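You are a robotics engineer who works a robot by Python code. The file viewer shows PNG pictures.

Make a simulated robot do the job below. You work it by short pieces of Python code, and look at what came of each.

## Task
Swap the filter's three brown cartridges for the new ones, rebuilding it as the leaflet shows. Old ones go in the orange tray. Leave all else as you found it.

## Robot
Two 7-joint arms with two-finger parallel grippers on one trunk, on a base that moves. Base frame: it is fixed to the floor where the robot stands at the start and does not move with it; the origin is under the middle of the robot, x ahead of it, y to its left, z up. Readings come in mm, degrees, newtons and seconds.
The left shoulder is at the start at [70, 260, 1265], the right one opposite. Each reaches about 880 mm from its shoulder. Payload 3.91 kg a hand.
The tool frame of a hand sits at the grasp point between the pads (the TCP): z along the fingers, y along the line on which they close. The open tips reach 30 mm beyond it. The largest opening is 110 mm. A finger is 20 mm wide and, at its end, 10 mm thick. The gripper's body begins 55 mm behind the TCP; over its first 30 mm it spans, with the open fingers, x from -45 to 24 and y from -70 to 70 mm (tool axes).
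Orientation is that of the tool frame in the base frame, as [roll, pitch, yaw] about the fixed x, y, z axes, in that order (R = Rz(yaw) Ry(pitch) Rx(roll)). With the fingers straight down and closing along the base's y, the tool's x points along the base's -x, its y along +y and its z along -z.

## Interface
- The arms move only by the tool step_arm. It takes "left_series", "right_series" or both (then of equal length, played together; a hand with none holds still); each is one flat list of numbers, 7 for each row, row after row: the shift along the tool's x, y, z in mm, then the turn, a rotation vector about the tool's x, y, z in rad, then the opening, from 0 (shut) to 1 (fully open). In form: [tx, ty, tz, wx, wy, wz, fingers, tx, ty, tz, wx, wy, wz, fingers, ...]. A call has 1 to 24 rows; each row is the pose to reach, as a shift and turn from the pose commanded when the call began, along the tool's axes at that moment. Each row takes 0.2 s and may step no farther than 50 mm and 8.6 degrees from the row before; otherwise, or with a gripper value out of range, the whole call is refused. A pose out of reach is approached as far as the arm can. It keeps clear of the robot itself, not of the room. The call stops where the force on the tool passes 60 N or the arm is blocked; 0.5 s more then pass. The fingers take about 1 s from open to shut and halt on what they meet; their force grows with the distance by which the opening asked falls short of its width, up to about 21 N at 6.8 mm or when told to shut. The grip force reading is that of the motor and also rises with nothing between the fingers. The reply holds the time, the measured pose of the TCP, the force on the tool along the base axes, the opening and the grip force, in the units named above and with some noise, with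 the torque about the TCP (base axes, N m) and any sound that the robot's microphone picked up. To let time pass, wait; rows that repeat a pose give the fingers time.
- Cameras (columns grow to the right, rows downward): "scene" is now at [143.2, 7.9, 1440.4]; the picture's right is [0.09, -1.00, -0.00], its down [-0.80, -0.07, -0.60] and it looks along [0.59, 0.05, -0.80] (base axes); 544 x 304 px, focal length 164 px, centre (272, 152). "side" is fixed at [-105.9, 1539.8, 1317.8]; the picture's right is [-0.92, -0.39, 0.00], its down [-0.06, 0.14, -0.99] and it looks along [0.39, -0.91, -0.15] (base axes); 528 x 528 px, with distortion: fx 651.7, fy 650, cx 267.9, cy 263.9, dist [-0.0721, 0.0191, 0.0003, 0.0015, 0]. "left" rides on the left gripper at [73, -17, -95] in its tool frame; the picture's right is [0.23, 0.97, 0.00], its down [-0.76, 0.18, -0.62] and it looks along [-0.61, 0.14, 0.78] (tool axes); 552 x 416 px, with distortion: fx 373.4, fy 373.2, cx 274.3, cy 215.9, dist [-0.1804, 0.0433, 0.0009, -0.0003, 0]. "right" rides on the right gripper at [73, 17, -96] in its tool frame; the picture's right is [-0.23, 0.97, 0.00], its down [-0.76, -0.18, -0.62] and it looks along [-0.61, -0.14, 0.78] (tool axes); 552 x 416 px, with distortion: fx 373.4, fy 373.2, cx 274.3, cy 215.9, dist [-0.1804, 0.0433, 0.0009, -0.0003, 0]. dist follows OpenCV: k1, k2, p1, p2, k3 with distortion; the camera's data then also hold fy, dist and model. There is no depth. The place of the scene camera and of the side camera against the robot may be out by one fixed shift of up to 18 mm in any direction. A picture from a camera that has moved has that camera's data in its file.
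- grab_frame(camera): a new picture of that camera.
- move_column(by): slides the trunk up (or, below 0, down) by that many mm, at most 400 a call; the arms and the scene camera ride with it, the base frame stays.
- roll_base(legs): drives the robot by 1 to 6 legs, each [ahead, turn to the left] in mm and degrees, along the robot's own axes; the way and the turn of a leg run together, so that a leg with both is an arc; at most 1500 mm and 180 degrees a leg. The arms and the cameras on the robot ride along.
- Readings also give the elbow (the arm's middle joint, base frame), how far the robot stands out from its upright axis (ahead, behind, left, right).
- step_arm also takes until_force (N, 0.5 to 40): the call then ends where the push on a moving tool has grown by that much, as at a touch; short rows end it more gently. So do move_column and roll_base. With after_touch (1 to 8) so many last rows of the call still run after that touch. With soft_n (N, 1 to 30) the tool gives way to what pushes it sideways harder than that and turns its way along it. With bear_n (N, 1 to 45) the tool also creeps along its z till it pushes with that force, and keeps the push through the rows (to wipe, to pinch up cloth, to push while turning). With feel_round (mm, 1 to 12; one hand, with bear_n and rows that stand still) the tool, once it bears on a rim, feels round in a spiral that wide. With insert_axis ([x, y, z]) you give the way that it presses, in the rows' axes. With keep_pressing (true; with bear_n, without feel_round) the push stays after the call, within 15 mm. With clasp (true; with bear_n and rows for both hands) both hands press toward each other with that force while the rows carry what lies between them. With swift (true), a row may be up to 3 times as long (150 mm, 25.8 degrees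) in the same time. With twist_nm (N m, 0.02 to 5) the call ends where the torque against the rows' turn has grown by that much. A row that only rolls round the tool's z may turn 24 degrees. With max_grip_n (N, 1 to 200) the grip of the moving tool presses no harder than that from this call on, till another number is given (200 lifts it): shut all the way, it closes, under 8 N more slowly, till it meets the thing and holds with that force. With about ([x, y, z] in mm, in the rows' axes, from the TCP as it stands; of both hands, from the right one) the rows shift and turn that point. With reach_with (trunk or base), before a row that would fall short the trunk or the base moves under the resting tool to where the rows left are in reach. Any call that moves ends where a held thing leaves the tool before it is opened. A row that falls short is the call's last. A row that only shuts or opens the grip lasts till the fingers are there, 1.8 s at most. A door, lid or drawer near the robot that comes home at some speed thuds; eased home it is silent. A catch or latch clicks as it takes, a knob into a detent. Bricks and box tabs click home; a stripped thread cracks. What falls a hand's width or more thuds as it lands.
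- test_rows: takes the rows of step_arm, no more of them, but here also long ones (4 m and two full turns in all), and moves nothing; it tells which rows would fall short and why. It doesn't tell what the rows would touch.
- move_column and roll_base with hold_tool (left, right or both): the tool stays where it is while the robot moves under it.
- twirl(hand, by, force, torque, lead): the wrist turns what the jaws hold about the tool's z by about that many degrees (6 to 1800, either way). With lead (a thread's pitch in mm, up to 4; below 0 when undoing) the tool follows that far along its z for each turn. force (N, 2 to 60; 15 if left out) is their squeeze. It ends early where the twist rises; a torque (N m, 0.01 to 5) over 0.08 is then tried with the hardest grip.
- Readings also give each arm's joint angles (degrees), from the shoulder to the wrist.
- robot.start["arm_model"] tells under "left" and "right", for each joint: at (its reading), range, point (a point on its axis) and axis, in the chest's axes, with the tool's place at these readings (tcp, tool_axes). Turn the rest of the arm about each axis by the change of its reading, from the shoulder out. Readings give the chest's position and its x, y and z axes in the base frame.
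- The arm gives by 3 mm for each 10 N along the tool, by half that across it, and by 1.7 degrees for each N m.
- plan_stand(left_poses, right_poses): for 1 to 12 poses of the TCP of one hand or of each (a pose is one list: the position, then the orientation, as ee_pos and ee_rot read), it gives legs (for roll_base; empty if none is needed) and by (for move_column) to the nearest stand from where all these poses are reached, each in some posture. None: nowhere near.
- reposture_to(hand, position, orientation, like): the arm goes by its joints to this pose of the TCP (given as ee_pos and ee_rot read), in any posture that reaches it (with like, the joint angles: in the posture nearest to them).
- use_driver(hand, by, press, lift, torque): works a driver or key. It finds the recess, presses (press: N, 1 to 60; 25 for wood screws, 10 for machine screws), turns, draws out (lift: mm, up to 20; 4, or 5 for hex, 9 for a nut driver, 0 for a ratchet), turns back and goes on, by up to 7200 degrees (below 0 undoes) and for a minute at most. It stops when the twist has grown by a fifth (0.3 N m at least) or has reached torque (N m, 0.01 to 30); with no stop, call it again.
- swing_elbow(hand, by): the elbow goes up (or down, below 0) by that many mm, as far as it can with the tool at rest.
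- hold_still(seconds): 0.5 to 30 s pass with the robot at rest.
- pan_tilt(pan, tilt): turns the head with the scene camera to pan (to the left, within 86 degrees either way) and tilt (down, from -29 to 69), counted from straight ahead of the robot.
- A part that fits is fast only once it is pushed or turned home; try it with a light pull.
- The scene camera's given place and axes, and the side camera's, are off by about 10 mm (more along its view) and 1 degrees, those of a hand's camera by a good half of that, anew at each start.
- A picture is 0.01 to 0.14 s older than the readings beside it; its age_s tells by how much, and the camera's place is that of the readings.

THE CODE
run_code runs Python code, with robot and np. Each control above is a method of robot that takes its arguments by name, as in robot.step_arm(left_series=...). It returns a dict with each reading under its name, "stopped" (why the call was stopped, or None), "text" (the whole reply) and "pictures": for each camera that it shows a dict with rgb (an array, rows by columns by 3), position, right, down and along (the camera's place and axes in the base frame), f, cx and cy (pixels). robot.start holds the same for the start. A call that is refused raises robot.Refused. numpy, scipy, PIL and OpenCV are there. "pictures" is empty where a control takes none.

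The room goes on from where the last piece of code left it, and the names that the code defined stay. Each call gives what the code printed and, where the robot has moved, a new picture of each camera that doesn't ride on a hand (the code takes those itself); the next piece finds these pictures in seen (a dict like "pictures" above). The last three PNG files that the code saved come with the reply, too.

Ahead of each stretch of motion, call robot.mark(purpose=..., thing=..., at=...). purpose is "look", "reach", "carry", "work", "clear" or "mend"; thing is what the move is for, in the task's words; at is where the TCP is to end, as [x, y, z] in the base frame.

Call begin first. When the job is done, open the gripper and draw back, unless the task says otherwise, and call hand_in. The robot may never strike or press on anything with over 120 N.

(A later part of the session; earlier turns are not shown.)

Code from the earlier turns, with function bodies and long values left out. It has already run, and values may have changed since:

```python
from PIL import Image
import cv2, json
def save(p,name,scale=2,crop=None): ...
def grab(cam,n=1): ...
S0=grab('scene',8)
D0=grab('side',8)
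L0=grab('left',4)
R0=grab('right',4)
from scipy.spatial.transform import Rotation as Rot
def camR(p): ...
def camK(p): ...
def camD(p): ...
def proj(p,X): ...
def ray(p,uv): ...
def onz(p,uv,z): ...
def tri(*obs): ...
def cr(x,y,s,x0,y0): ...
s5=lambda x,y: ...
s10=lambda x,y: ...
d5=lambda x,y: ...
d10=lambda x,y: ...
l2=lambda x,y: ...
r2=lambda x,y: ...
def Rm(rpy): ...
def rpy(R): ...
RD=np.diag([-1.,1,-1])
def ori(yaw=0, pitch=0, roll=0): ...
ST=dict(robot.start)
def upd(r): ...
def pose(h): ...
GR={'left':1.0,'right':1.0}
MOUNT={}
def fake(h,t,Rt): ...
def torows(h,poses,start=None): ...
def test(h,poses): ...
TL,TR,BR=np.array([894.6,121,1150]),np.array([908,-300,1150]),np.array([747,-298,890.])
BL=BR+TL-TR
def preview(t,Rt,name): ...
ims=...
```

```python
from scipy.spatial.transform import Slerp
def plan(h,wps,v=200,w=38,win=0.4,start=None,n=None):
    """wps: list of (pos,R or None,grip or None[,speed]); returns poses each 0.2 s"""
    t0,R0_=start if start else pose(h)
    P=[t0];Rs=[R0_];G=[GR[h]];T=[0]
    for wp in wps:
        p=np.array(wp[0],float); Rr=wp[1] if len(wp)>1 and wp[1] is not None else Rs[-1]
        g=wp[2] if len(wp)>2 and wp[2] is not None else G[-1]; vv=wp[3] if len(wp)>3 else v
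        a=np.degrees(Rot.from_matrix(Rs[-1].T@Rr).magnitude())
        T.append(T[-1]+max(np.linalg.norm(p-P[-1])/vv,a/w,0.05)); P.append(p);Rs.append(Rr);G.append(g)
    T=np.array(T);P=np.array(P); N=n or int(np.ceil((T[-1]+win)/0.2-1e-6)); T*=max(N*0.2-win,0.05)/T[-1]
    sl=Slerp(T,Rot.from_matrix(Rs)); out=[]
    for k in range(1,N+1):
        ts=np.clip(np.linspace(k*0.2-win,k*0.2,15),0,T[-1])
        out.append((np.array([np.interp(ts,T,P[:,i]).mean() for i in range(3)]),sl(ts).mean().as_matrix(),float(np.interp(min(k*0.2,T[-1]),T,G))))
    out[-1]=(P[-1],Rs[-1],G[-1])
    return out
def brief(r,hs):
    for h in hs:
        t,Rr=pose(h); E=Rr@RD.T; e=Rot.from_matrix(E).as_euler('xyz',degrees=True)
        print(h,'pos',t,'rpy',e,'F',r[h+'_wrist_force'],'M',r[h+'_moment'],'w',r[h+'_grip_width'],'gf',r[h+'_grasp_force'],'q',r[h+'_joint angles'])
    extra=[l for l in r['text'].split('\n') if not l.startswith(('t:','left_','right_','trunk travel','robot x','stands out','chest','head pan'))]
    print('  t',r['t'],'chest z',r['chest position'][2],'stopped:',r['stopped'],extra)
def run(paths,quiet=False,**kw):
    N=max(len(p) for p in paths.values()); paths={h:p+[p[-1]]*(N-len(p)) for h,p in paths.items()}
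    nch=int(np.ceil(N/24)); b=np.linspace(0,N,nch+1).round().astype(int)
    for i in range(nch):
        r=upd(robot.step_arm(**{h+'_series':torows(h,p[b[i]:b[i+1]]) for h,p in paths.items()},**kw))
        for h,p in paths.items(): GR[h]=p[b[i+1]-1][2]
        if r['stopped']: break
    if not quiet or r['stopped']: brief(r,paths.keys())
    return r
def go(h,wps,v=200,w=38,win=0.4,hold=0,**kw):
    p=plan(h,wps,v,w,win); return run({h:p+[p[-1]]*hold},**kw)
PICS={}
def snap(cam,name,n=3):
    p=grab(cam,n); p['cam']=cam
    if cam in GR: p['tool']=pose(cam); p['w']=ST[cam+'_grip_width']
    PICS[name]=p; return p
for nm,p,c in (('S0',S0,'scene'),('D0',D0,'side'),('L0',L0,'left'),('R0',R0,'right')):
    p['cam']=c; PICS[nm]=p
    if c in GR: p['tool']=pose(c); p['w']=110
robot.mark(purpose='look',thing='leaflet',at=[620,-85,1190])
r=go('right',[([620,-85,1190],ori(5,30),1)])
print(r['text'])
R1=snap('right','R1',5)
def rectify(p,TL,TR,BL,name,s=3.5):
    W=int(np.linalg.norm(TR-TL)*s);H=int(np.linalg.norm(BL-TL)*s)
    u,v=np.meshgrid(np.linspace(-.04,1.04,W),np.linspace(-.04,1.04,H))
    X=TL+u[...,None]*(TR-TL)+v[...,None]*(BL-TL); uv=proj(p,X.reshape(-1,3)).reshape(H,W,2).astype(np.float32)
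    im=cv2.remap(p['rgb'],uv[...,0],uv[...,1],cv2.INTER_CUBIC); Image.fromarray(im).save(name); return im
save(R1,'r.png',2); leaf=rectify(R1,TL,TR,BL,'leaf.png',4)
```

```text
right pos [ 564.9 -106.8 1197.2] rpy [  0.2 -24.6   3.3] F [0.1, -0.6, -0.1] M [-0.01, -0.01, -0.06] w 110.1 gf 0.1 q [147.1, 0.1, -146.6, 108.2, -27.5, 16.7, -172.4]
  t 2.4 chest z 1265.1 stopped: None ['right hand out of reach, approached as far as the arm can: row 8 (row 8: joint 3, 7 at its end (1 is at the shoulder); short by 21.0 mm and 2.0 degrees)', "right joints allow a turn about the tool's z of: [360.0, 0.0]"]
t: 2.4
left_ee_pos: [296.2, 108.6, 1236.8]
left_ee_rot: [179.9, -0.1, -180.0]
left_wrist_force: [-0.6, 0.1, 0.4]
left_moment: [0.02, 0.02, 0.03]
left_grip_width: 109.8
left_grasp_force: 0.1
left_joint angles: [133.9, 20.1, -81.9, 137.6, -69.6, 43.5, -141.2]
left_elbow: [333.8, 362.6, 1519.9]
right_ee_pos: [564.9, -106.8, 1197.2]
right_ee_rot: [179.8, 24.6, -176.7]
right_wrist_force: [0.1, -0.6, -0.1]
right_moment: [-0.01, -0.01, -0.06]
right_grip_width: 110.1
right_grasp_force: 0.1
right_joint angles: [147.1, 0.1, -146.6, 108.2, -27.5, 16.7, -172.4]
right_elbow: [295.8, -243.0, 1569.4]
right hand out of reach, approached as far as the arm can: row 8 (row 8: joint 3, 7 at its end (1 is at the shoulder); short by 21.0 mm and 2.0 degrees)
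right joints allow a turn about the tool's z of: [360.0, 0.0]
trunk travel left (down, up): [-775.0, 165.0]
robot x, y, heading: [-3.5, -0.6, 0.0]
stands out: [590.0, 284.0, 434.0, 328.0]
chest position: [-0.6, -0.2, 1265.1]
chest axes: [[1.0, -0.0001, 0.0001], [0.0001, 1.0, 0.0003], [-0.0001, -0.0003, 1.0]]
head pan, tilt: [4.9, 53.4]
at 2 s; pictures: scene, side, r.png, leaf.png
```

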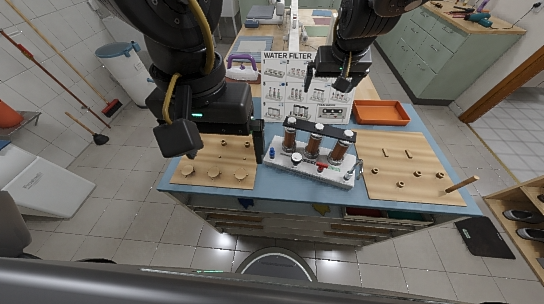

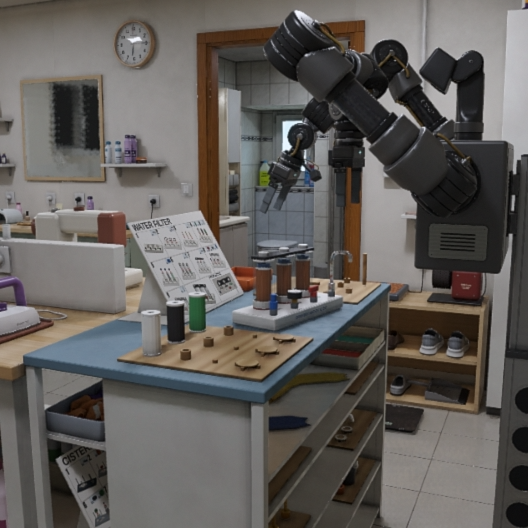

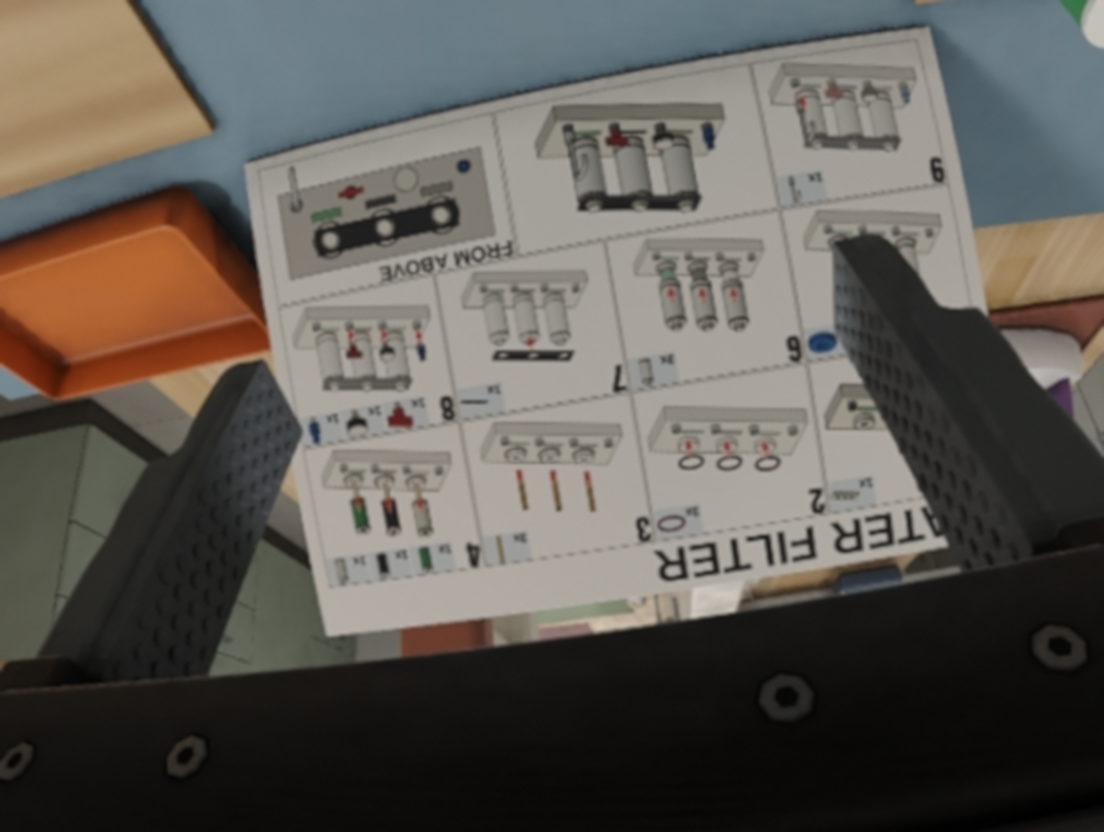

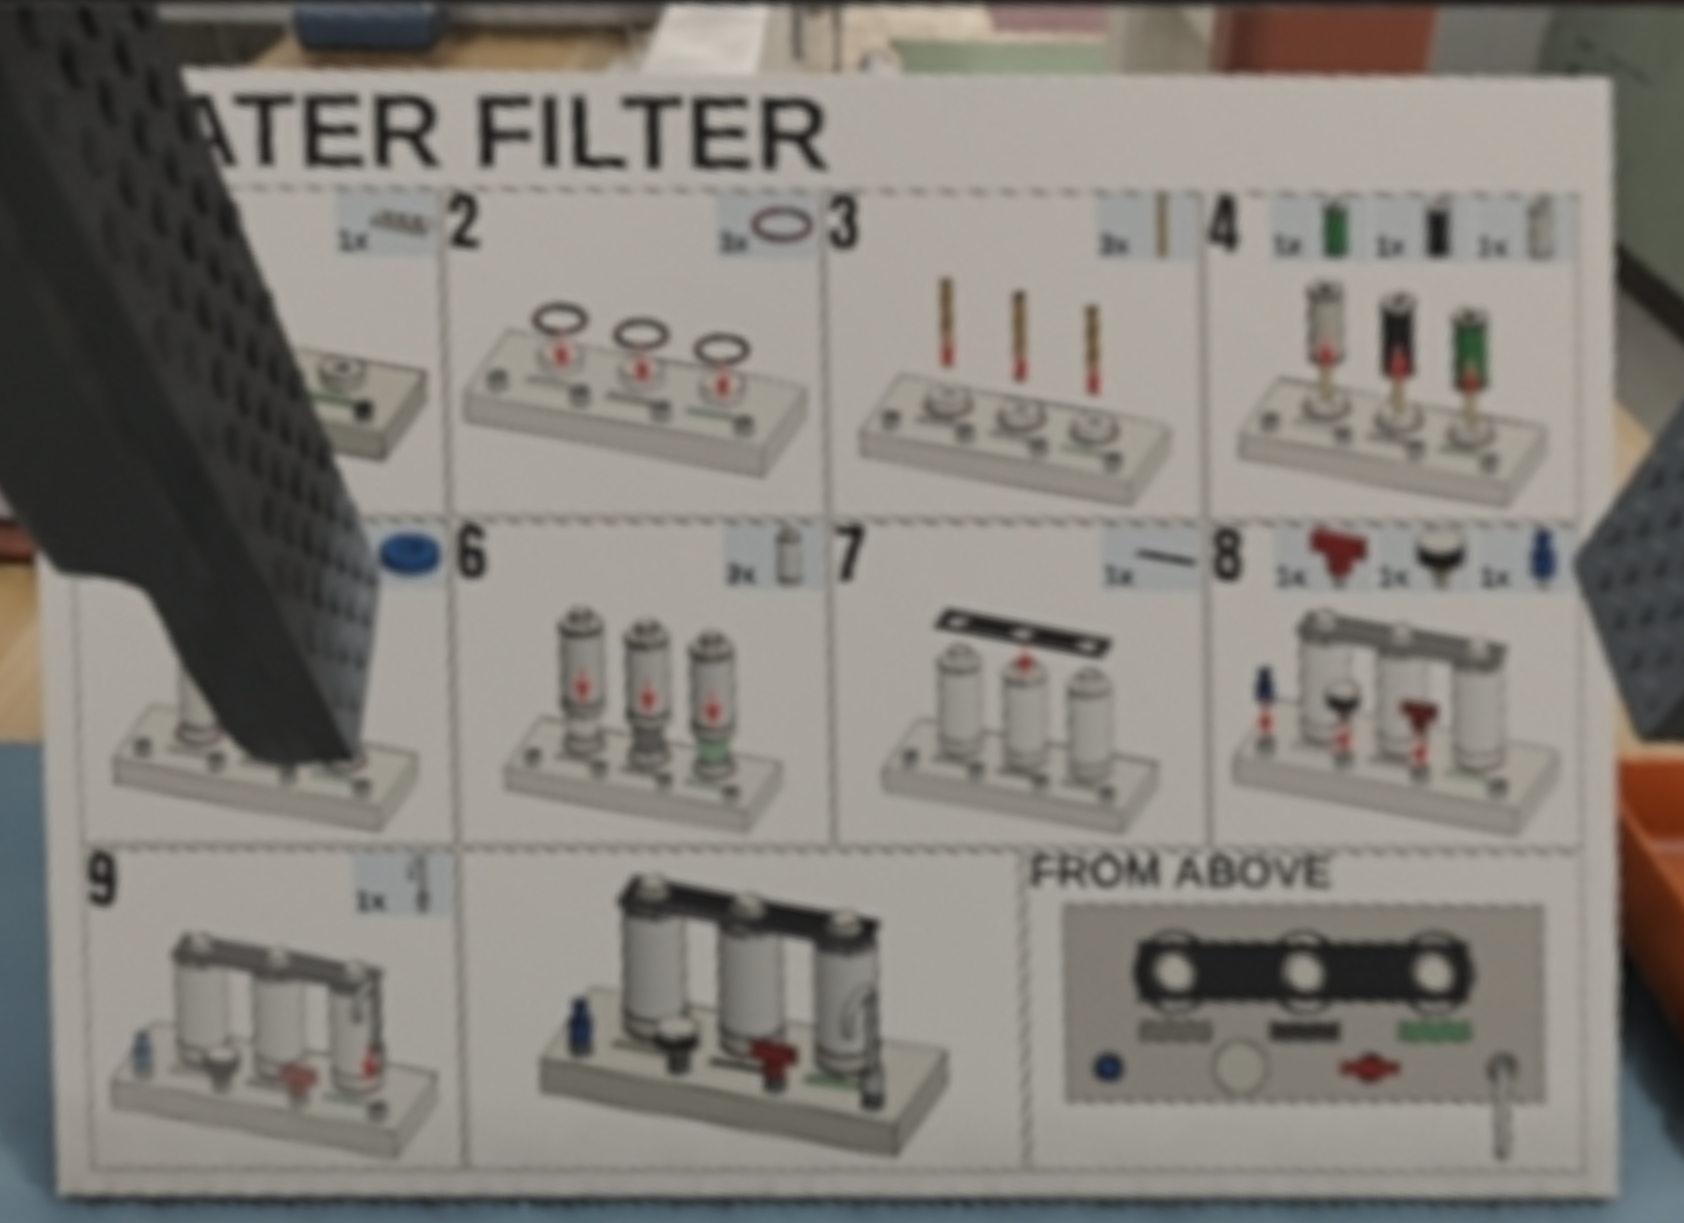

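```python
from scipy.optimize import least_squares
AM=robot.start['arm_model']
def fk(h,q,chest=(0,0,1265.)):
    m=AM[h]; Rr=np.eye(3); t=np.zeros(3); pts=[]
    for i in range(7):
        a=np.array(m['axis'][i]); a=a/np.linalg.norm(a); p=np.array(m['point'][i]); pts.append(Rr@p+t+chest)
        Ri=Rot.from_rotvec(a*np.radians(q[i]-m['at'][i])).as_matrix()
        t=t+Rr@(p-Ri@p); Rr=Rr@Ri
    return Rr@np.array(m['tcp'])+t+chest, Rr@np.array(m['tool_axes']).T, np.array(pts)
t,Rr,pts=fk('right',ST['right_joint angles']); print(t,rpy(Rr),pts)
def ik(h,t,Rt,q0,chest=(0,0,1265.),wm=0.3):
    rg=np.array(AM[h]['range']); mid=rg.mean(1); half=(rg[:,1]-rg[:,0])/2
    def f(q):
        a,B,_=fk(h,q,chest); return np.r_[a-t,Rot.from_matrix(B@Rt.T).as_rotvec()*300,wm*((q-mid)/half)**4]
    s=least_squares(f,np.clip(q0,rg[:,0]+.1,rg[:,1]-.1),bounds=(rg[:,0],rg[:,1]),max_nfev=80)
    return s.x,np.linalg.norm(s.fun[:6]),np.min(np.minimum(s.x-rg[:,0],rg[:,1]-s.x))
SS0=snap('scene','S1',6); save(SS0,'s.png',8,(330,85,490,215))
print('tray rim corners',[onz(SS0,uv,925) for uv in ((353.5,100),(400,101),(410,121),(358,120))])
for cz in (1265,1350,1420):
  print('chest',cz)
  for h,t,yaw,pit in (('right',[535,-106,1190],-16,0),('right',[562,-20,1190],-16,0),('right',[562,-20,1190],-106,0),('right',[562,-20,1190],-60,0),('right',[511,-193,1000],-106,0),('right',[570,-380,930],-90,0),('right',[780,-430,1000],-20,0),('right',[780,-430,1000],-20,30),
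      ('left',[511,-193,1150],0,0),('left',[511,-193,1150],74,0),('left',[511,-193,1150],-16,0),('left',[562,-20,1190],0,0),('left',[640,330,990],0,0),('left',[640,130,990],0,0),('left',[640,130,990],74,0)):
    q,e,m=ik(h,np.array(t,float),ori(yaw,pit),np.array(AM[h]['at'])+np.r_[0,0,0,-30,0,0,abs(yaw)*.8],(0,0,cz)); print(' ',h,t,yaw,pit,q.round(),'err %.1f margin %.0f'%(e,m))
```

```text
[ 564.8 -105.6 1197.4] [ 179.9   24.6 -176.6] [[  69.8 -187.7 1265.1]
 [  69.8 -260.1 1265.1]
 [ 131.5 -260.3 1360.4]
 [ 297.1 -243.6 1568.8]
 [ 435.1 -116.9 1428.5]
 [ 485.9 -110.7 1370.1]
 [ 508.7 -109.3 1320.1]]
tray rim corners [array([ 889. , -347.2,  925. ]), array([ 900.5, -581. ,  925. ]), array([ 751.8, -570.6,  925. ]), array([ 738.6, -336.4,  925. ])]
chest 1265
  right [535, -106, 1190] -16 0 [ 135.    6. -130.   94.  -53.   42. -169.] err 0.0 margin 3
  right [562, -20, 1190] -16 0 [ 133.   -8. -134.   78.  -47.   51. -165.] err 0.0 margin 7
  right [562, -20, 1190] -106 0 [ 128.   -6. -124.   74.  -64.   46.  -85.] err 0.0 margin 17
  right [562, -20, 1190] -60 0 [ 129.   -6. -125.   75.  -62.   47. -130.] err 0.0 margin 17
  right [511, -193, 1000] -106 0 [ 108.   24. -120.  106.  -64.   10.  -84.] err 0.0 margin 20
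  right [570, -380, 930] -90 0 [  97.   40. -121.   83.  -65.    9. -137.] err 0.0 margin 19
  right [780, -430, 1000] -20 0 [ 107.   21. -147.   63.  -37.   26. -172.] err 184.7 margin 0
  right [780, -430, 1000] -20 30 [ 108.   20. -147.   75.  -44.  -10. -172.] err 131.7 margin 0
  left [511, -193, 1150] 0 0 [ 124.  -23. -115.   66.  -57.   42. -172.] err 48.6 margin 0
  left [511, -193, 1150] 74 0 [ 120.  -23. -108.   62.  -69.   36. -106.] err 47.7 margin 0
  left [511, -193, 1150] -16 0 [ 131.  -23. -127.   73.  -34.   47. -172.] err 56.0 margin 0
  left [562, -20, 1190] 0 0 [ 135.  -15. -141.   75.  -33.   57. -171.] err 0.0 margin 1
  left [640, 330, 990] 0 0 [ 118.   16. -147.  100.  -44.    9. -172.] err 155.6 margin 0
  left [640, 130, 990] 0 0 [ 115.   -2. -147.   84.  -33.   26. -172.] err 70.3 margin 0
  left [640, 130, 990] 74 0 [ 102.    4. -126.   62.  -64.   27. -135.] err 0.0 margin 20
chest 1350
  right [535, -106, 1190] -16 0 [ 124.    8. -127.   97.  -55.   30. -167.] err 0.0 margin 5
  right [562, -20, 1190] -16 0 [ 123.   -6. -130.   81.  -51.   39. -165.] err 0.0 margin 7
  right [562, -20, 1190] -106 0 [ 118.   -4. -121.   78.  -64.   34.  -82.] err 0.0 margin 19
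  right [562, -20, 1190] -60 0 [ 119.   -4. -122.   79.  -62.   34. -127.] err 0.0 margin 19
  right [511, -193, 1000] -106 0 [  96.   24. -118.  100.  -64.    1.  -88.] err 0.0 margin 20
  right [570, -380, 930] -90 0 [  85.   38. -116.   74.  -61.    4. -142.] err 0.0 margin 23
  right [780, -430, 1000] -20 0 [  97.   20. -147.   55.  -32.   25. -172.] err 184.1 margin 0
  right [780, -430, 1000] -20 30 [  98.   18. -147.   68.  -40.  -12. -172.] err 134.3 margin 0
  left [511, -193, 1150] 0 0 [ 113.  -23. -115.   68.  -58.   30. -172.] err 49.0 margin 0
  left [511, -193, 1150] 74 0 [ 104.  -23. -101.   59.  -77.   19. -112.] err 45.3 margin 0
  left [511, -193, 1150] -16 0 [ 122.  -23. -127.   76.  -36.   36. -172.] err 62.5 margin 0
  left [562, -20, 1190] 0 0 [ 126.  -14. -139.   78.  -37.   45. -172.] err 0.0 margin 0
  left [640, 330, 990] 0 0 [ 108.   14. -147.   95.  -43.    2. -172.] err 160.3 margin 0
  left [640, 130, 990] 0 0 [ 106.   -3. -147.   80.  -34.   19. -172.] err 80.1 margin 0
  left [640, 130, 990] 74 0 [  91.    3. -121.   53.  -65.   18. -141.] err 0.0 margin 19
chest 1420
  right [535, -106, 1190] -16 0 [ 115.    8. -127.   97.  -55.   21. -167.] err 0.0 margin 5
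  right [562, -20, 1190] -16 0 [ 114.   -6. -129.   81.  -52.   30. -166.] err 0.0 margin 6
  right [562, -20, 1190] -106 0 [ 109.   -3. -119.   78.  -64.   25.  -82.] err 0.0 margin 20
  right [562, -20, 1190] -60 0 [ 110.   -3. -121.   78.  -62.   26. -127.] err 0.0 margin 20
  right [511, -193, 1000] -106 0 [  85.   23. -115.   93.  -63.   -6.  -95.] err 0.0 margin 21
  right [570, -380, 930] -90 0 [  76.   34. -116.   64.  -55.    4. -146.] err 0.0 margin 26
  right [780, -430, 1000] -20 0 [  68.   20. -147.    2.    8.   64. -172.] err 166.2 margin 0
  right [780, -430, 1000] -20 30 [  90.   17. -147.   61.  -36.  -13. -172.] err 139.9 margin 0
  left [511, -193, 1150] 0 0 [ 105.  -23. -117.   68.  -56.   23. -172.] err 53.2 margin 0
  left [511, -193, 1150] 74 0 [  93.  -23.  -97.   56.  -79.    6. -116.] err 46.0 margin 0
  left [511, -193, 1150] -16 0 [ 114.  -23. -129.   77.  -36.   27. -172.] err 71.7 margin 0
  left [562, -20, 1190] 0 0 [ 118.  -15. -140.   77.  -37.   37. -172.] err 0.0 margin 0
  left [640, 330, 990] 0 0 [ 100.   13. -147.   90.  -42.   -2. -172.] err 168.0 margin 0
  left [640, 130, 990] 0 0 [  97.   -3. -147.   76.  -35.   13. -172.] err 92.9 margin 0
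  left [640, 130, 990] 74 0 [  81.   -1. -119.   40.  -64.   15. -149.] err 0.0 margin 20
at 2 s; pictures: s.png
```

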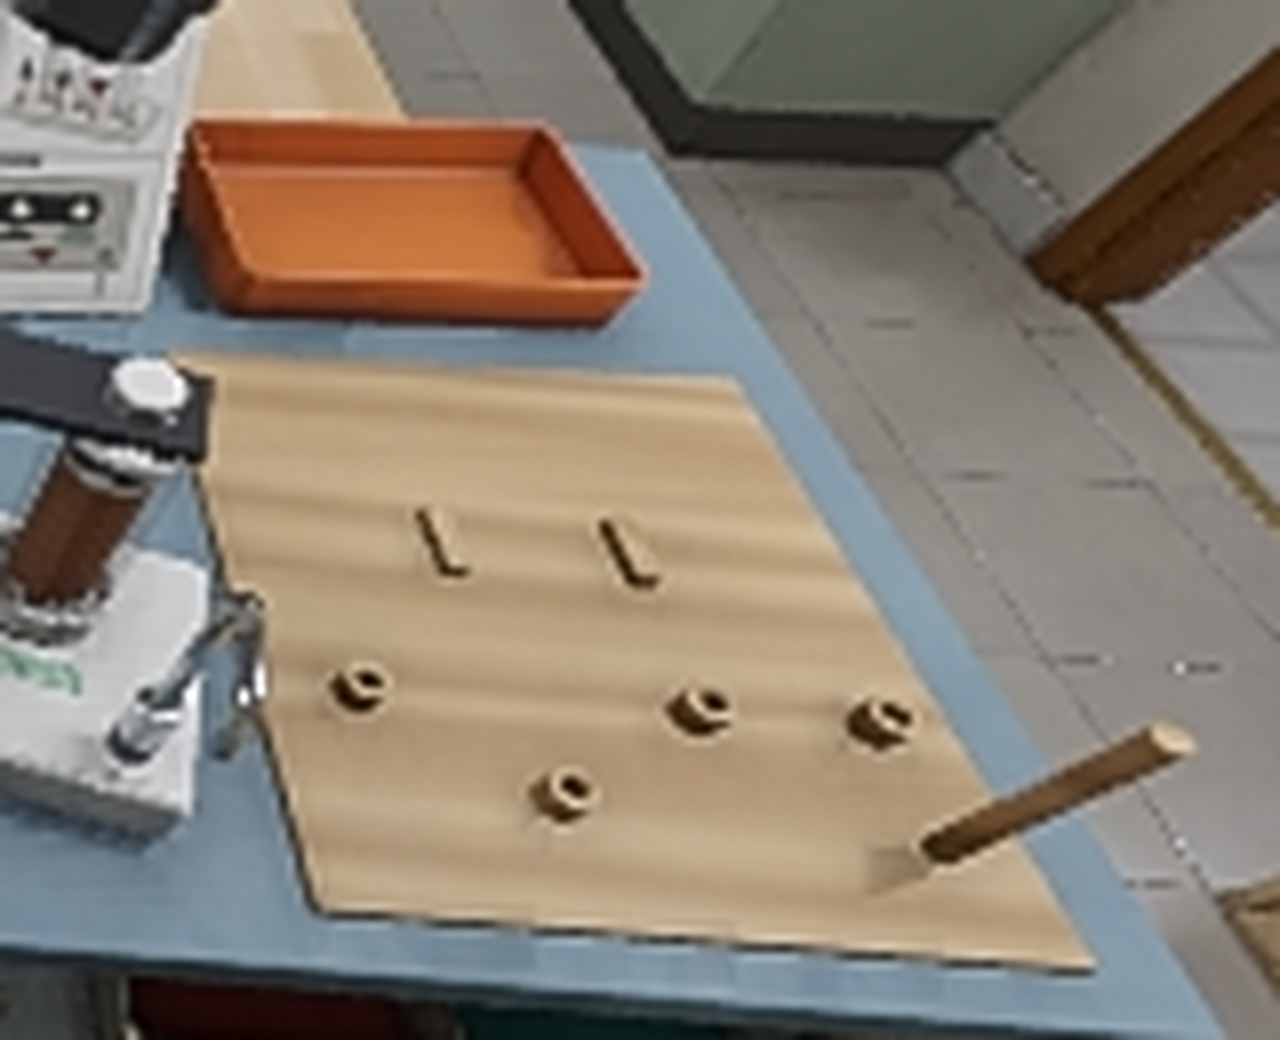

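```python
def check(paths):
    N=max(len(p) for p in paths.values()); paths={h:p+[p[-1]]*(N-len(p)) for h,p in paths.items()}
    idx=np.unique(np.linspace(0,N-1,min(N,24)).round().astype(int))
    return robot.test_rows(**{h+'_series':torows(h,[p[i] for i in idx]) for h,p in paths.items()})['text']
def go(h,wps,v=200,w=38,win=0.4,hold=0,**kw):
    p=plan(h,wps,v,w,win); c=check({h:p})
    if not c.startswith('every row is in reach'): raise RuntimeError(c)
    return run({h:p+[p[-1]]*hold},**kw)
robot.mark(purpose='reach',thing='black bar on the filter',at=[548,-63,1150])
r=go('right',[([548,-63,1150],ori(-106),0.8)])
R2=snap('right','R2',5); save(R2,'r.png',2.5)
```

```text
right pos [ 547.7  -62.3 1150.5] rpy [   0.1    0.  -105.8] F [-0.1, 0.0, -1.0] M [0.0, 0.01, -0.01] w 87.8 gf 0.0 q [124.1, 3.3, -119.2, 86.6, -65.1, 35.3, -81.9]
  t 6.3 chest z 1265.4 stopped: None ["right joints allow a turn about the tool's z of: [260.0, -100.0]"]
at 6 s; pictures: scene, side, r.png
```

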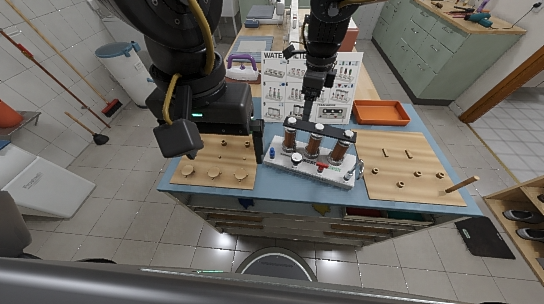

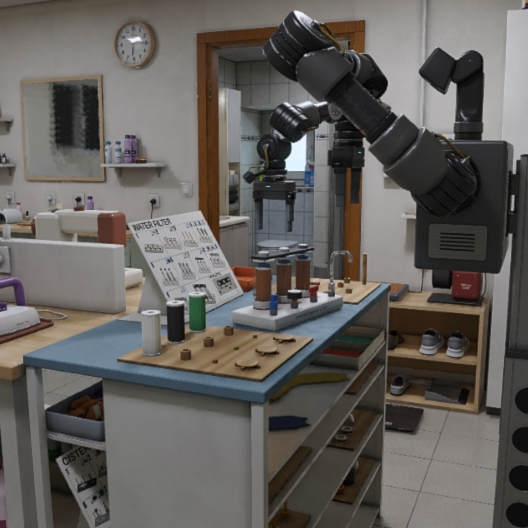

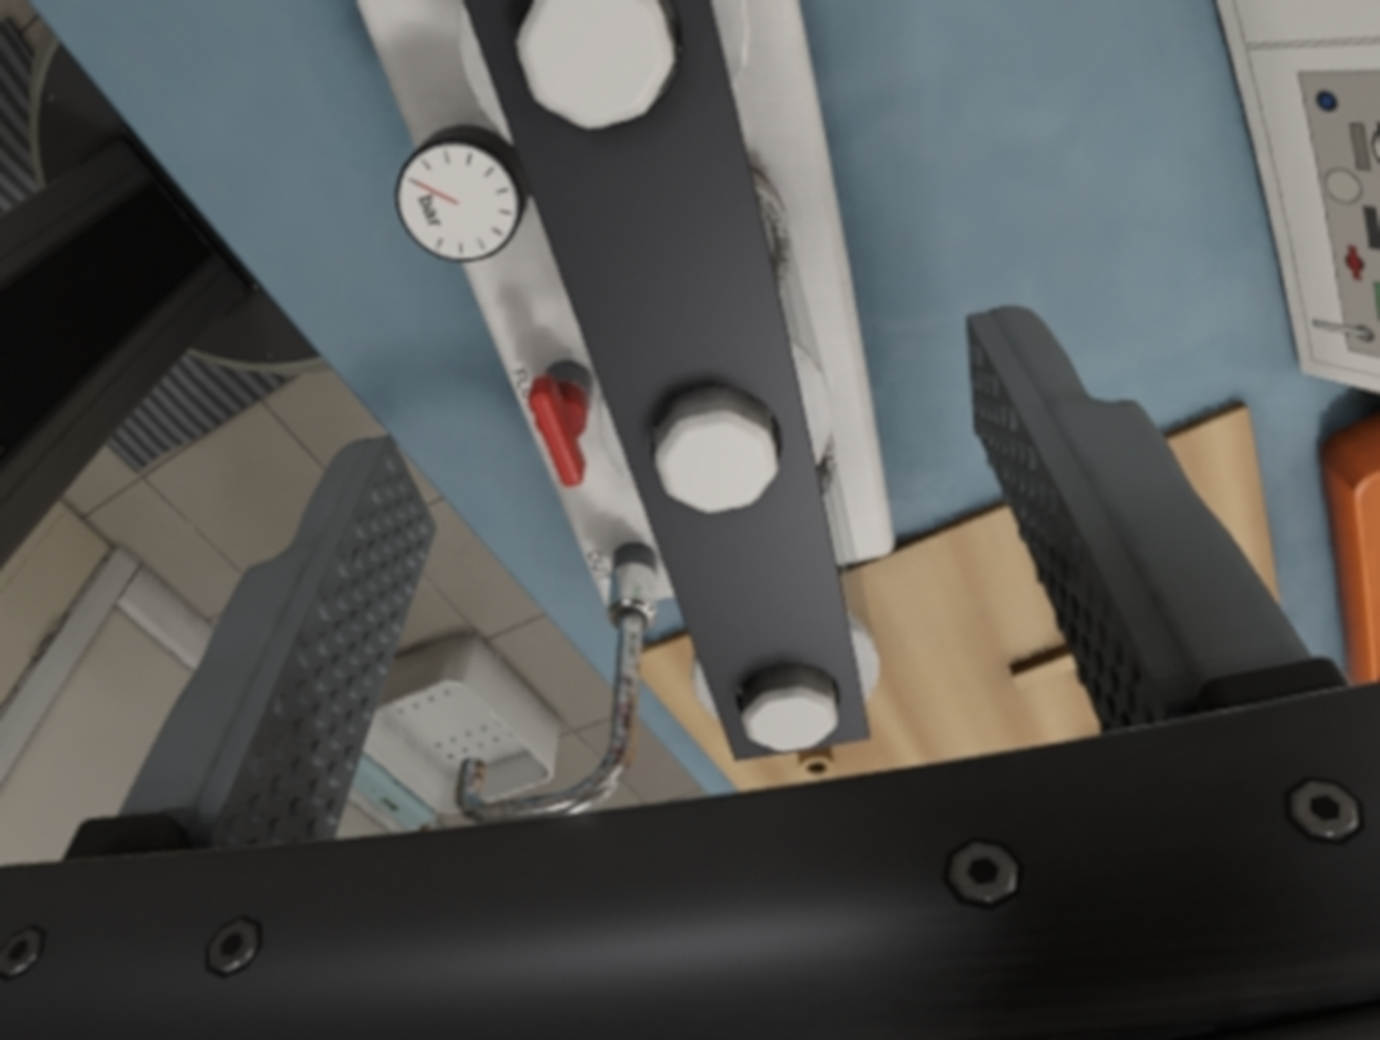

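```python
from PIL import ImageDraw
def zoom(p,box,s,marks=None,gamma=1.0,grid=10):
    a=p['rgb'] if isinstance(p,dict) else p
    if gamma!=1: a=(255*(a/255.)**gamma).astype(np.uint8)
    im=Image.fromarray(a).crop(box); im=im.resize((int(im.width*s),int(im.height*s)),Image.BICUBIC); d=ImageDraw.Draw(im)
    if grid:
        for x in range(-(-box[0]//grid)*grid,box[2],grid):
            X=(x+.5-box[0])*s; d.line([X,0,X,6],fill=(255,255,0)); d.text((X+2,6),str(x),fill=(255,255,0))
        for y in range(-(-box[1]//grid)*grid,box[3],grid):
            Y=(y+.5-box[1])*s; d.line([0,Y,6,Y],fill=(255,255,0)); d.text((8,Y-5),str(y),fill=(255,255,0))
    for m in (marks if marks is not None else []):
        m=np.atleast_2d(m); Q=[((u+.5-box[0])*s,(v+.5-box[1])*s) for u,v in m]
        for X,Y in Q:
            if len(Q)==1: d.line([X-5,Y,X+5,Y],fill=(255,0,0)); d.line([X,Y-5,X,Y+5],fill=(255,0,0))
            else: d.ellipse([X-1,Y-1,X+1,Y+1],fill=(0,255,0))
    return im
zoom(R0,(0,0,552,350),3,grid=0).save('a.png')
zoom(L0,(0,0,552,300),3,grid=0).save('b.png')
zoom(SS0,(150,40,490,220),5,grid=0).save('c.png')
```

```text
at 6 s; pictures: a.png, b.png, c.png
```

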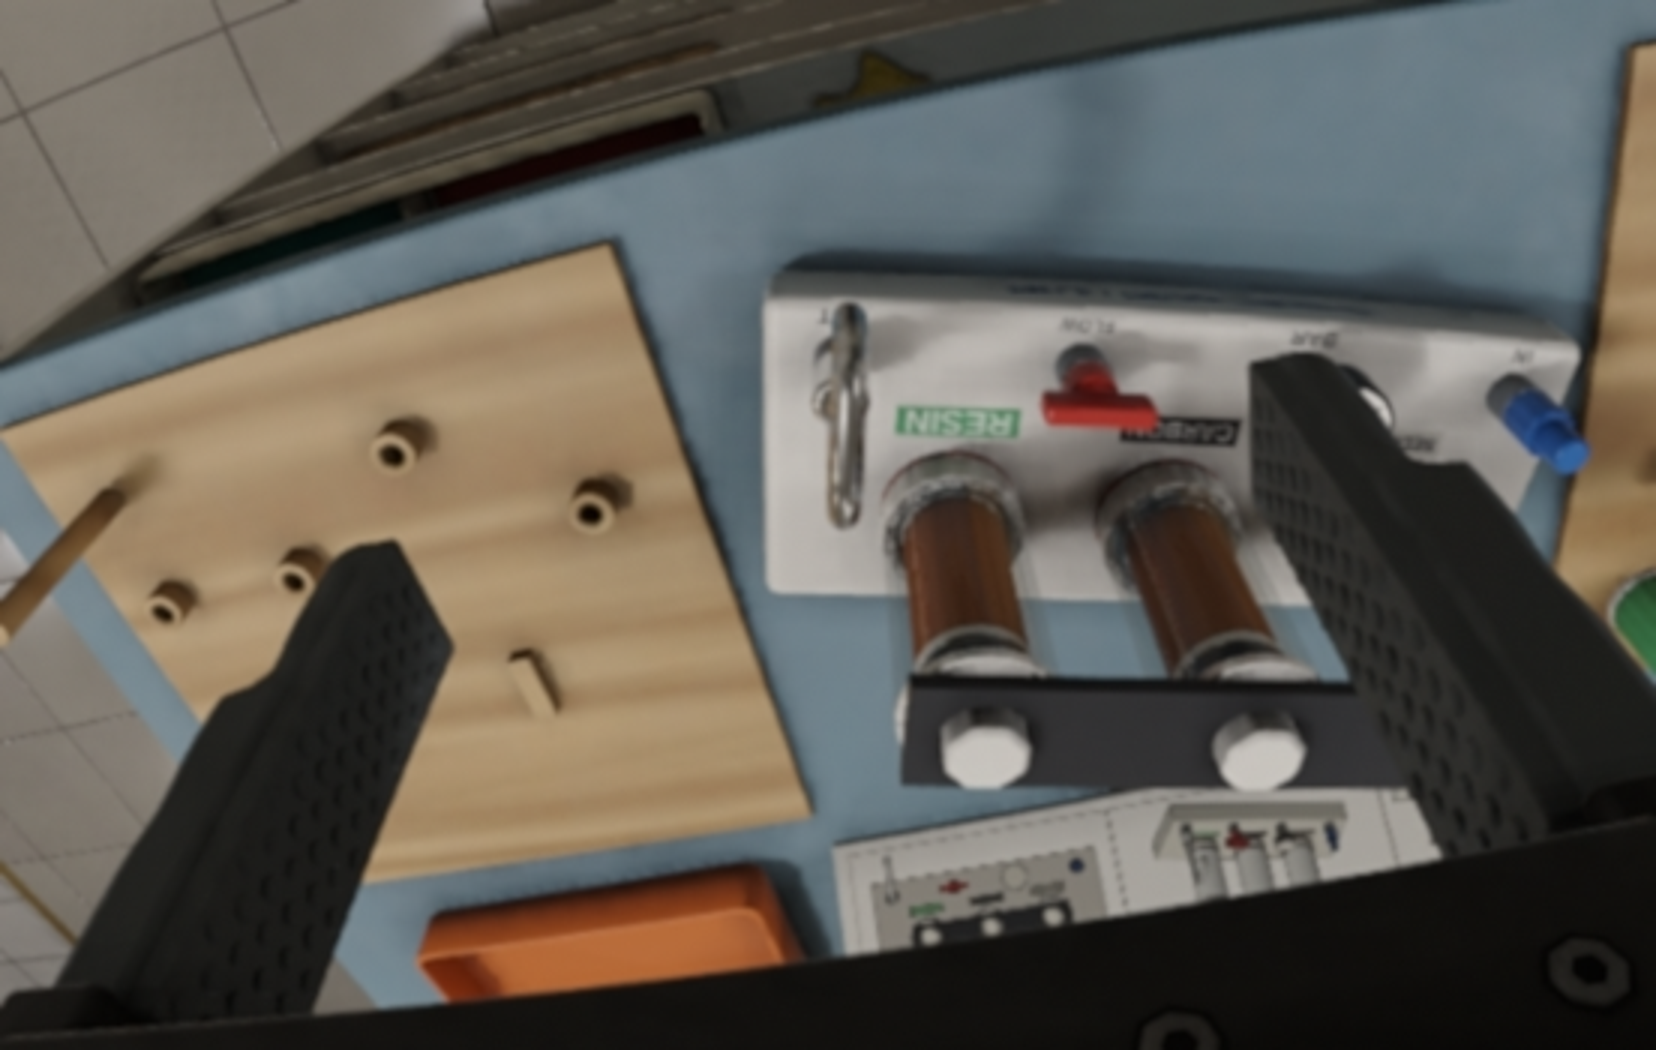

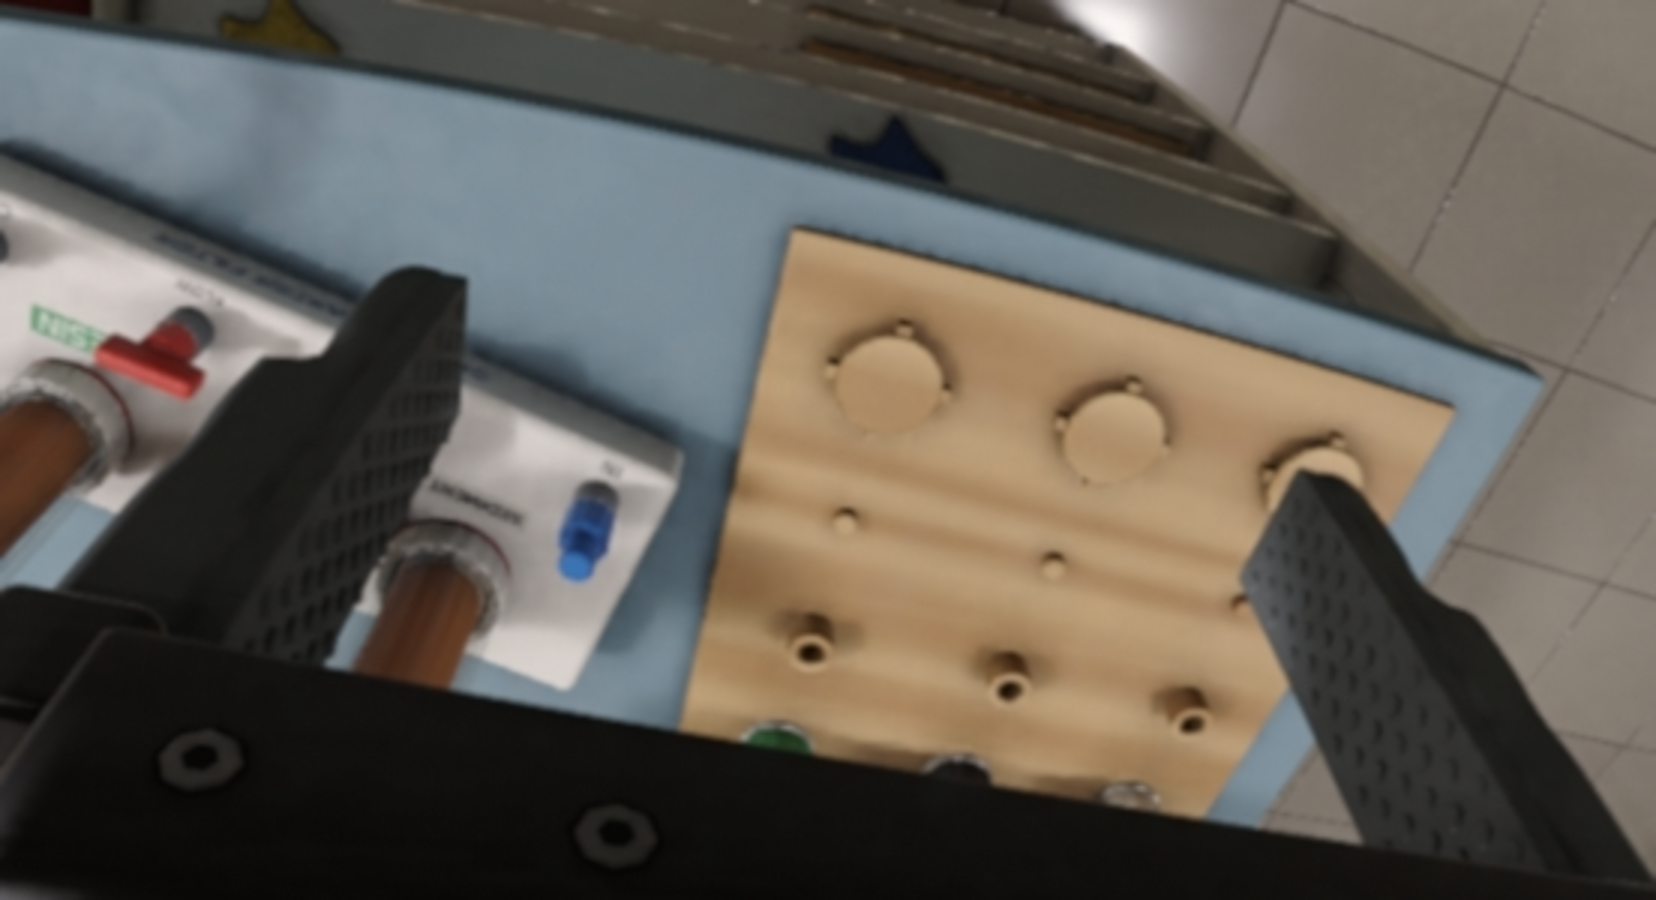

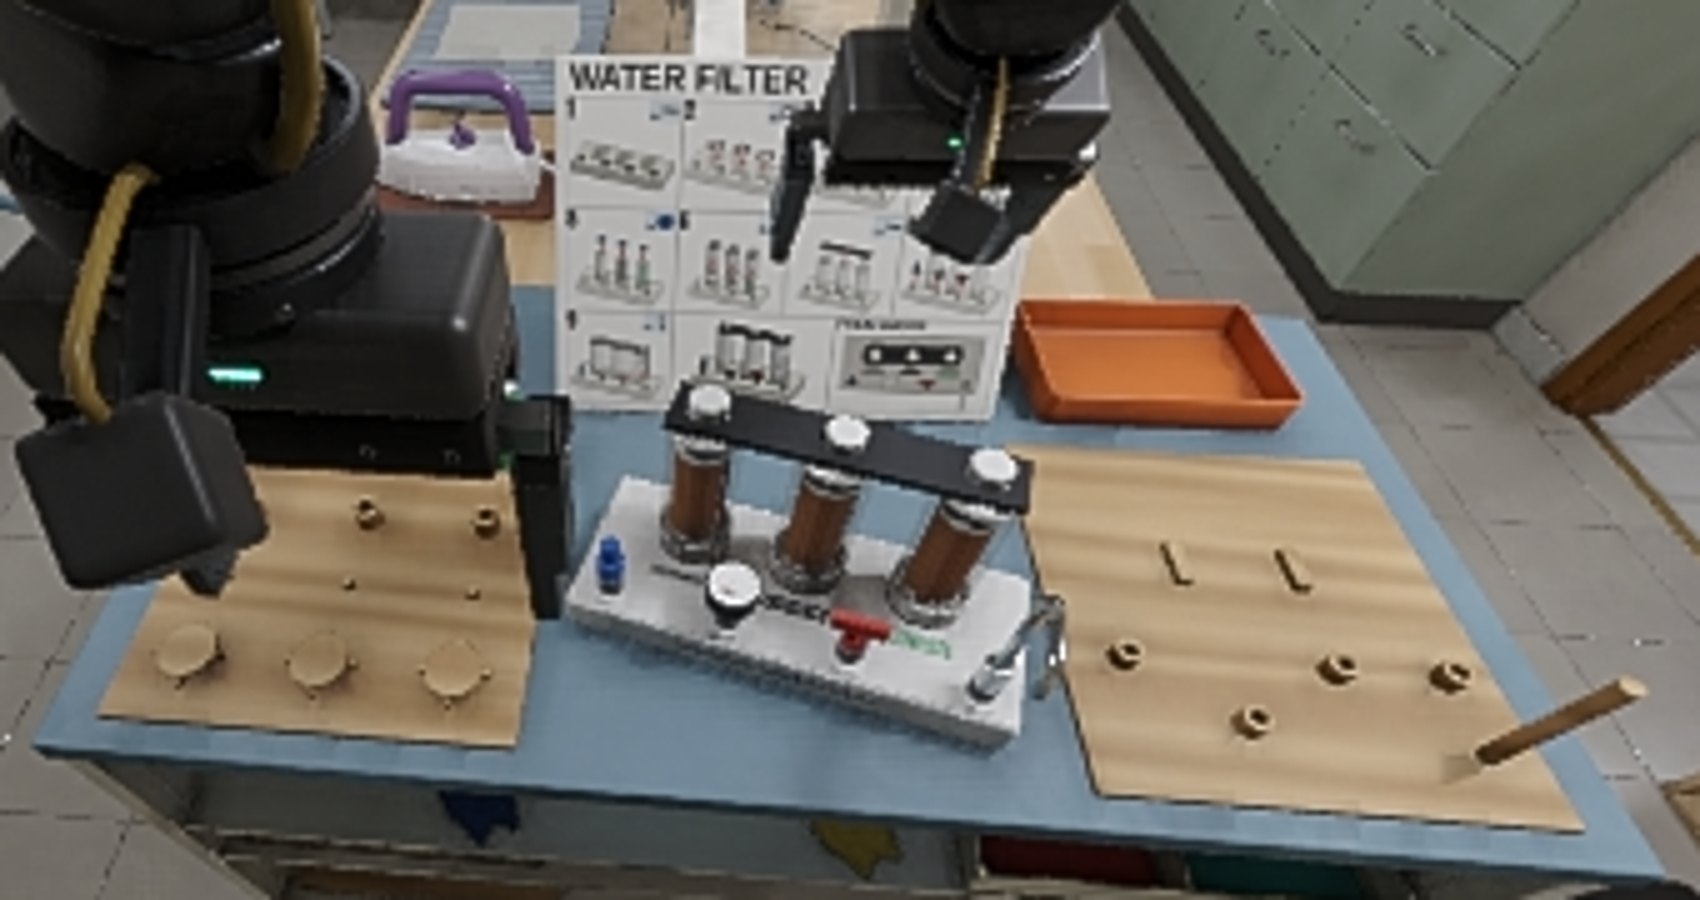

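```python
OBS=[]
def ob(pic,s,x0,y0,sig=0.6,**pts):
    for k,(x,y) in pts.items(): OBS.append((k,pic,cr(x,y,s,x0,y0),sig))
ob('R0',3,0,0,k3=(987,753),k2=(1260,755),inlet=(1570,457),rbNL=(609,243),rbFL=(810,815),lbNR=(1632,45),sA=(592,511),sB=(394,454),sC=(296,576),sD=(165,609),
   lfBR=(834,846),lfdot=(1077,865),lfvalve=(954,886),barRb=(902,783),barRf=(910,686),baseBR=(769,591),rbNR=(1,432),rest1n=(520,661),rest1f=(545,714))
ob('L0',3,0,0,inlet=(576,566),lbNR=(792,229),lbNL=(1454,408),p1=(846,522),p2=(1053,567),t1=(811,652),t2=(1010,689),t3=(1191,721),d1=(888,384),d2=(1114,438),baseBL=(569,688),tabNL=(1543,379))
ob('R1',2,0,0,rbFL=(213,132),lfBR=(246,163),lfBL=(931,26),lfTR=(328,636),lfdot=(464,166),lfvalve=(350,192))
ob('R2',2.5,0,0,k1=(597,49),k2=(716,461),k3=(790,715),gauge=(458,201),barRb=(869,738),barRf=(735,759),rbFL=(1246,404),lfBR=(1302,371),lfdot=(1327,101),lfvalve=(1354,262),sA=(817,767),baseBR=(893,552))
ob('S1',5,150,40,k1=(709,400),k2=(847,431),k3=(994,465),gauge=(733,583),inlet=(610,542),rbNL=(1098,793),rbNR=(1583,829),rbFR=(1358,462),lbNR=(514,745),lbNL=(99,715),sA=(1129,652),sB=(1256,718),sC=(1343,665),sD=(1456,674),
   p1=(472,592),p2=(348,582),t1=(485,517),t2=(367,510),d1=(452,668),d2=(318,660),d3=(186,651),lfTL=(556,55),lfBR=(992,420),post=(1632,688),baseBL=(624,477),tabNL=(32,746),rest1n=(1184,580),rest1f=(1172,542),rest2n=(1303,587),rest2f=(1286,549),trayNR=(1303,402),trayFR=(1240,303),trayFL=(1018,299),trayNL=(1049,396))
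ob('S0',5,150,30,lfTR=(1068,111))
ob('D0',10,220,230,k1=(436,219),k2=(640,181),k3=(830,146),gauge=(747,607),inlet=(536,642),post=(1450,234),baseBL=(124,818),rbNL=(1376,727),sB=(1290,592),lfBR=(235,638))
ob('D0',5,100,190,lbNR=(1065,739),lbNL=(808,945),lbFL=(86,846),p1=(775,727),p2=(681,785),p3=(576,851),t1=(643,684),t2=(543,739),t3=(428,800),d1=(921,738),d2=(835,796),d3=(735,861),lfTL=(133,163),lfTR=(500,103),cG=(486,517),cK=(377,561),cW=(255,610),tabNL=(826,1019))
GROUPS=[['k1','k2','k3'],['rbNL','rbFL','rbNR','rbFR','lbNR','lbNL','lbFL'],['sA','sB','sC','sD'],['p1','p2','p3'],['t1','t2','t3'],['d1','d2','d3'],['barRb','barRf'],['baseBR','baseBL'],['lfBR','lfBL'],['lfTR','lfTL'],['rest1n','rest1f','rest2n','rest2f']]
CAMS=['left','right','scene','side']; COR={c:np.zeros(6) for c in CAMS}
def cal(p,c=None):
    c=COR[p['cam']] if c is None else c; A=camR(p); q=dict(p)
    q['position']=p['position']+A.T@c[:3]; B=Rot.from_rotvec(np.radians(c[3:])).as_matrix()@A
    q['right'],q['down'],q['along']=B; return q
PT={}
def bundle(extra=None,verbose=True):
    cnt={}
    for k,*_ in OBS: cnt[k]=cnt.get(k,0)+1
    ing=set(sum(GROUPS,[])); names=[k for k in cnt if cnt[k]>1 or k in ing]; O=[o for o in OBS if o[0] in names]
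    X0=[]
    for k in names:
        oo=[(cal(PICS[p]),uv) for kk,p,uv,s in O if kk==k]
        X0.append(PT[k] if k in PT else tri(*oo)[0] if len(oo)>1 else onz(*oo[0],890))
    byp={}
    for k,p,uv,s in O: byp.setdefault(p,[]).append((names.index(k),uv,s,k))
    pl=list(byp); 
    def f(x,det=False):
        C={c:x[6*i:6*i+6] for i,c in enumerate(CAMS)}; E=x[24:24+6*len(pl)].reshape(-1,6); X=x[24+6*len(pl):].reshape(-1,3); res=[]; D=[]
        for j,p in enumerate(pl):
            l=byp[p]; P=cal(PICS[p],C[PICS[p]['cam']]+E[j]); e=proj(P,X[[a[0] for a in l]])-np.array([a[1] for a in l])
            res.append((e/np.array([a[2] for a in l])[:,None]).ravel()); D+=[(p,a[3],ee) for a,ee in zip(l,e)]
        for c in CAMS: res.append(C[c]/(np.r_[3,3,4,.5,.5,.5] if c in GR else np.r_[12,12,15,1,1,1]))
        res.append((E/np.r_[.3,.3,.3,.06,.06,.06]).ravel())
        for g in GROUPS:
            z=X[[names.index(k) for k in g if k in names],2]; res.append((z-z.mean())/0.3)
        if extra: res.append(extra(dict(zip(names,X)),C))
        return D if det else np.concatenate(res)
    s=least_squares(f,np.r_[np.concatenate([COR[c] for c in CAMS]),np.zeros(6*len(pl)),np.ravel(X0)],loss='soft_l1',f_scale=1.5,x_scale='jac',max_nfev=40)
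    for i,c in enumerate(CAMS): COR[c]=s.x[6*i:6*i+6]
    PT.update(zip(names,s.x[24+6*len(pl):].reshape(-1,3)))
    sd=np.sqrt(np.diag(np.linalg.pinv(s.jac.T@s.jac)))
    for i,c in enumerate(CAMS): print(c,np.array2string(COR[c],precision=2),np.array2string(sd[6*i:6*i+6],precision=2))
    D=f(s.x,True); print('rms',np.sqrt(np.mean([e@e for _,_,e in D])),[(p,k,e) for p,k,e in D if np.linalg.norm(e)>1.3])
    if verbose:
        for k,d in zip(names,sd[24+6*len(pl):].reshape(-1,3)): print(k,PT[k],d,end=' | ')
    print()
bundle()
```

```text
left [-3.22  4.71 -1.93  0.43  0.19  0.54] [2.9  3.47 2.54 0.38 0.33 0.23]
right [ 1.54 -2.05  1.84  0.14  0.45  0.14] [0.94 2.28 1.61 0.15 0.18 0.11]
scene [-0.08  1.54 -7.51  0.27  0.61 -0.1 ] [2.86 3.57 2.4  0.27 0.23 0.16]
side [-6.82 10.97  0.09  0.32 -0.58 -0.09] [6.31 6.31 9.93 0.18 0.2  0.24]
rms 2.878174617951203 [('R2', 'sA', array([ -0.1, -28.2])), ('S1', 'sA', array([ 1.6, -0.5])), ('D0', 'sB', array([ 1.9, -7.5]))]
k3 [ 509.9 -194.8 1064.4] [0.7 0.7 3.2] | k2 [ 532.5 -106.3 1064.4] [0.6 0.7 3.2] | inlet [503.5  47.1 967.9] [1.3 1.4 3.8] | rbNL [ 376.4 -305.8  882.4] [1.2 1.3 4. ] | rbFL [ 716.3 -305.8  882.3] [1.4 1.5 4. ] | lbNR [375.8 106.5 882.4] [1.1 1.7 4. ] | sA [ 470.2 -339.   926.2] [1.3 1.3 4.3] | sB [ 424.8 -408.8  926. ] [1.7 1.9 4.3] | sC [ 469.5 -482.3  926.1] [1.9 2.4 4.3] | sD [ 469.9 -557.8  926.1] [2.1 3.  4.3] | lfBR [ 745.3 -299.   882.7] [1.6 1.7 4.4] | lfdot [ 759.5 -161.9  912.7] [1.9 1.1 4.5] | lfvalve [ 761.4 -232.9  912.3] [1.9 1.5 4.4] | barRb [ 524.1 -224.9 1057.1] [0.7 0.7 3.2] | barRf [ 482.5 -214.  1057. ] [0.8 0.7 3.2] | baseBR [ 536.5 -280.6  912.5] [0.9 1.1 4. ] | rbNR [ 377.8 -625.2  882.4] [1.8 3.3 4. ] | rest1n [ 563.9 -419.2  891.5] [ 7.1  5.7 10.4] | rest1f [ 600.9 -420.7  891.5] [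 7.9  5.8 10.4] | lbNL [374.8 424.6 882.3] [2.  3.9 4. ] | p1 [504.5 161.5 889.6] [1.5 2.  4.1] | p2 [505.  266.2 889.5] [1.8 2.6 4.1] | t1 [574.7 161.1 903. ] [1.7 2.1 4. ] | t2 [574.1 266.2 903. ] [1.9 2.6 4. ] | t3 [573.7 370.4 902.9] [2.3 3.2 4. ] | d1 [429.4 161.5 893.1] [1.4 2.  4. ] | d2 [429.3 267.  893.1] [1.6 2.6 4. ] | baseBL [619.8  45.2 912.5] [1.8 1.9 4. ] | tabNL [350.  469.6 871.4] [2.2 4.2 4.1] | lfBL [733.  123.2 882.7] [2.2 1.9 4.4] | lfTR [ 894.  -294.  1143.6] [4.1 2.5 3.3] | k1 [ 556.1  -16.4 1064.4] [0.8 1.  3.2] | gauge [478.7 -43.1 962.2] [0.9 1.  3.8] | rbFR [ 720.6 -627.5  882.4] [4.8 5.1 4. ] | d3 [429.7 372.4 893.2] [2.2 3.8 4. ] | lfTL [ 883.7  125.5 1143.6] [3.8 2.9 3.3] | post [ 425.5 -585.5  992. ] [3.  5.8 4.7] | rest2n [ 563.7 -512.1  891.5] [ 8.   9.2 10.5] | rest2f [ 602.7 -513.7  891.5] [ 8.7  9.2 10.5] | lbFL [710.7 428.5 882.4] [4.9 6.4 4. ] | p3 [503.2 372.3 889.5] [3.3 5.6 4.1] |
at 6 s; pictures: none, as the robot has not moved
```

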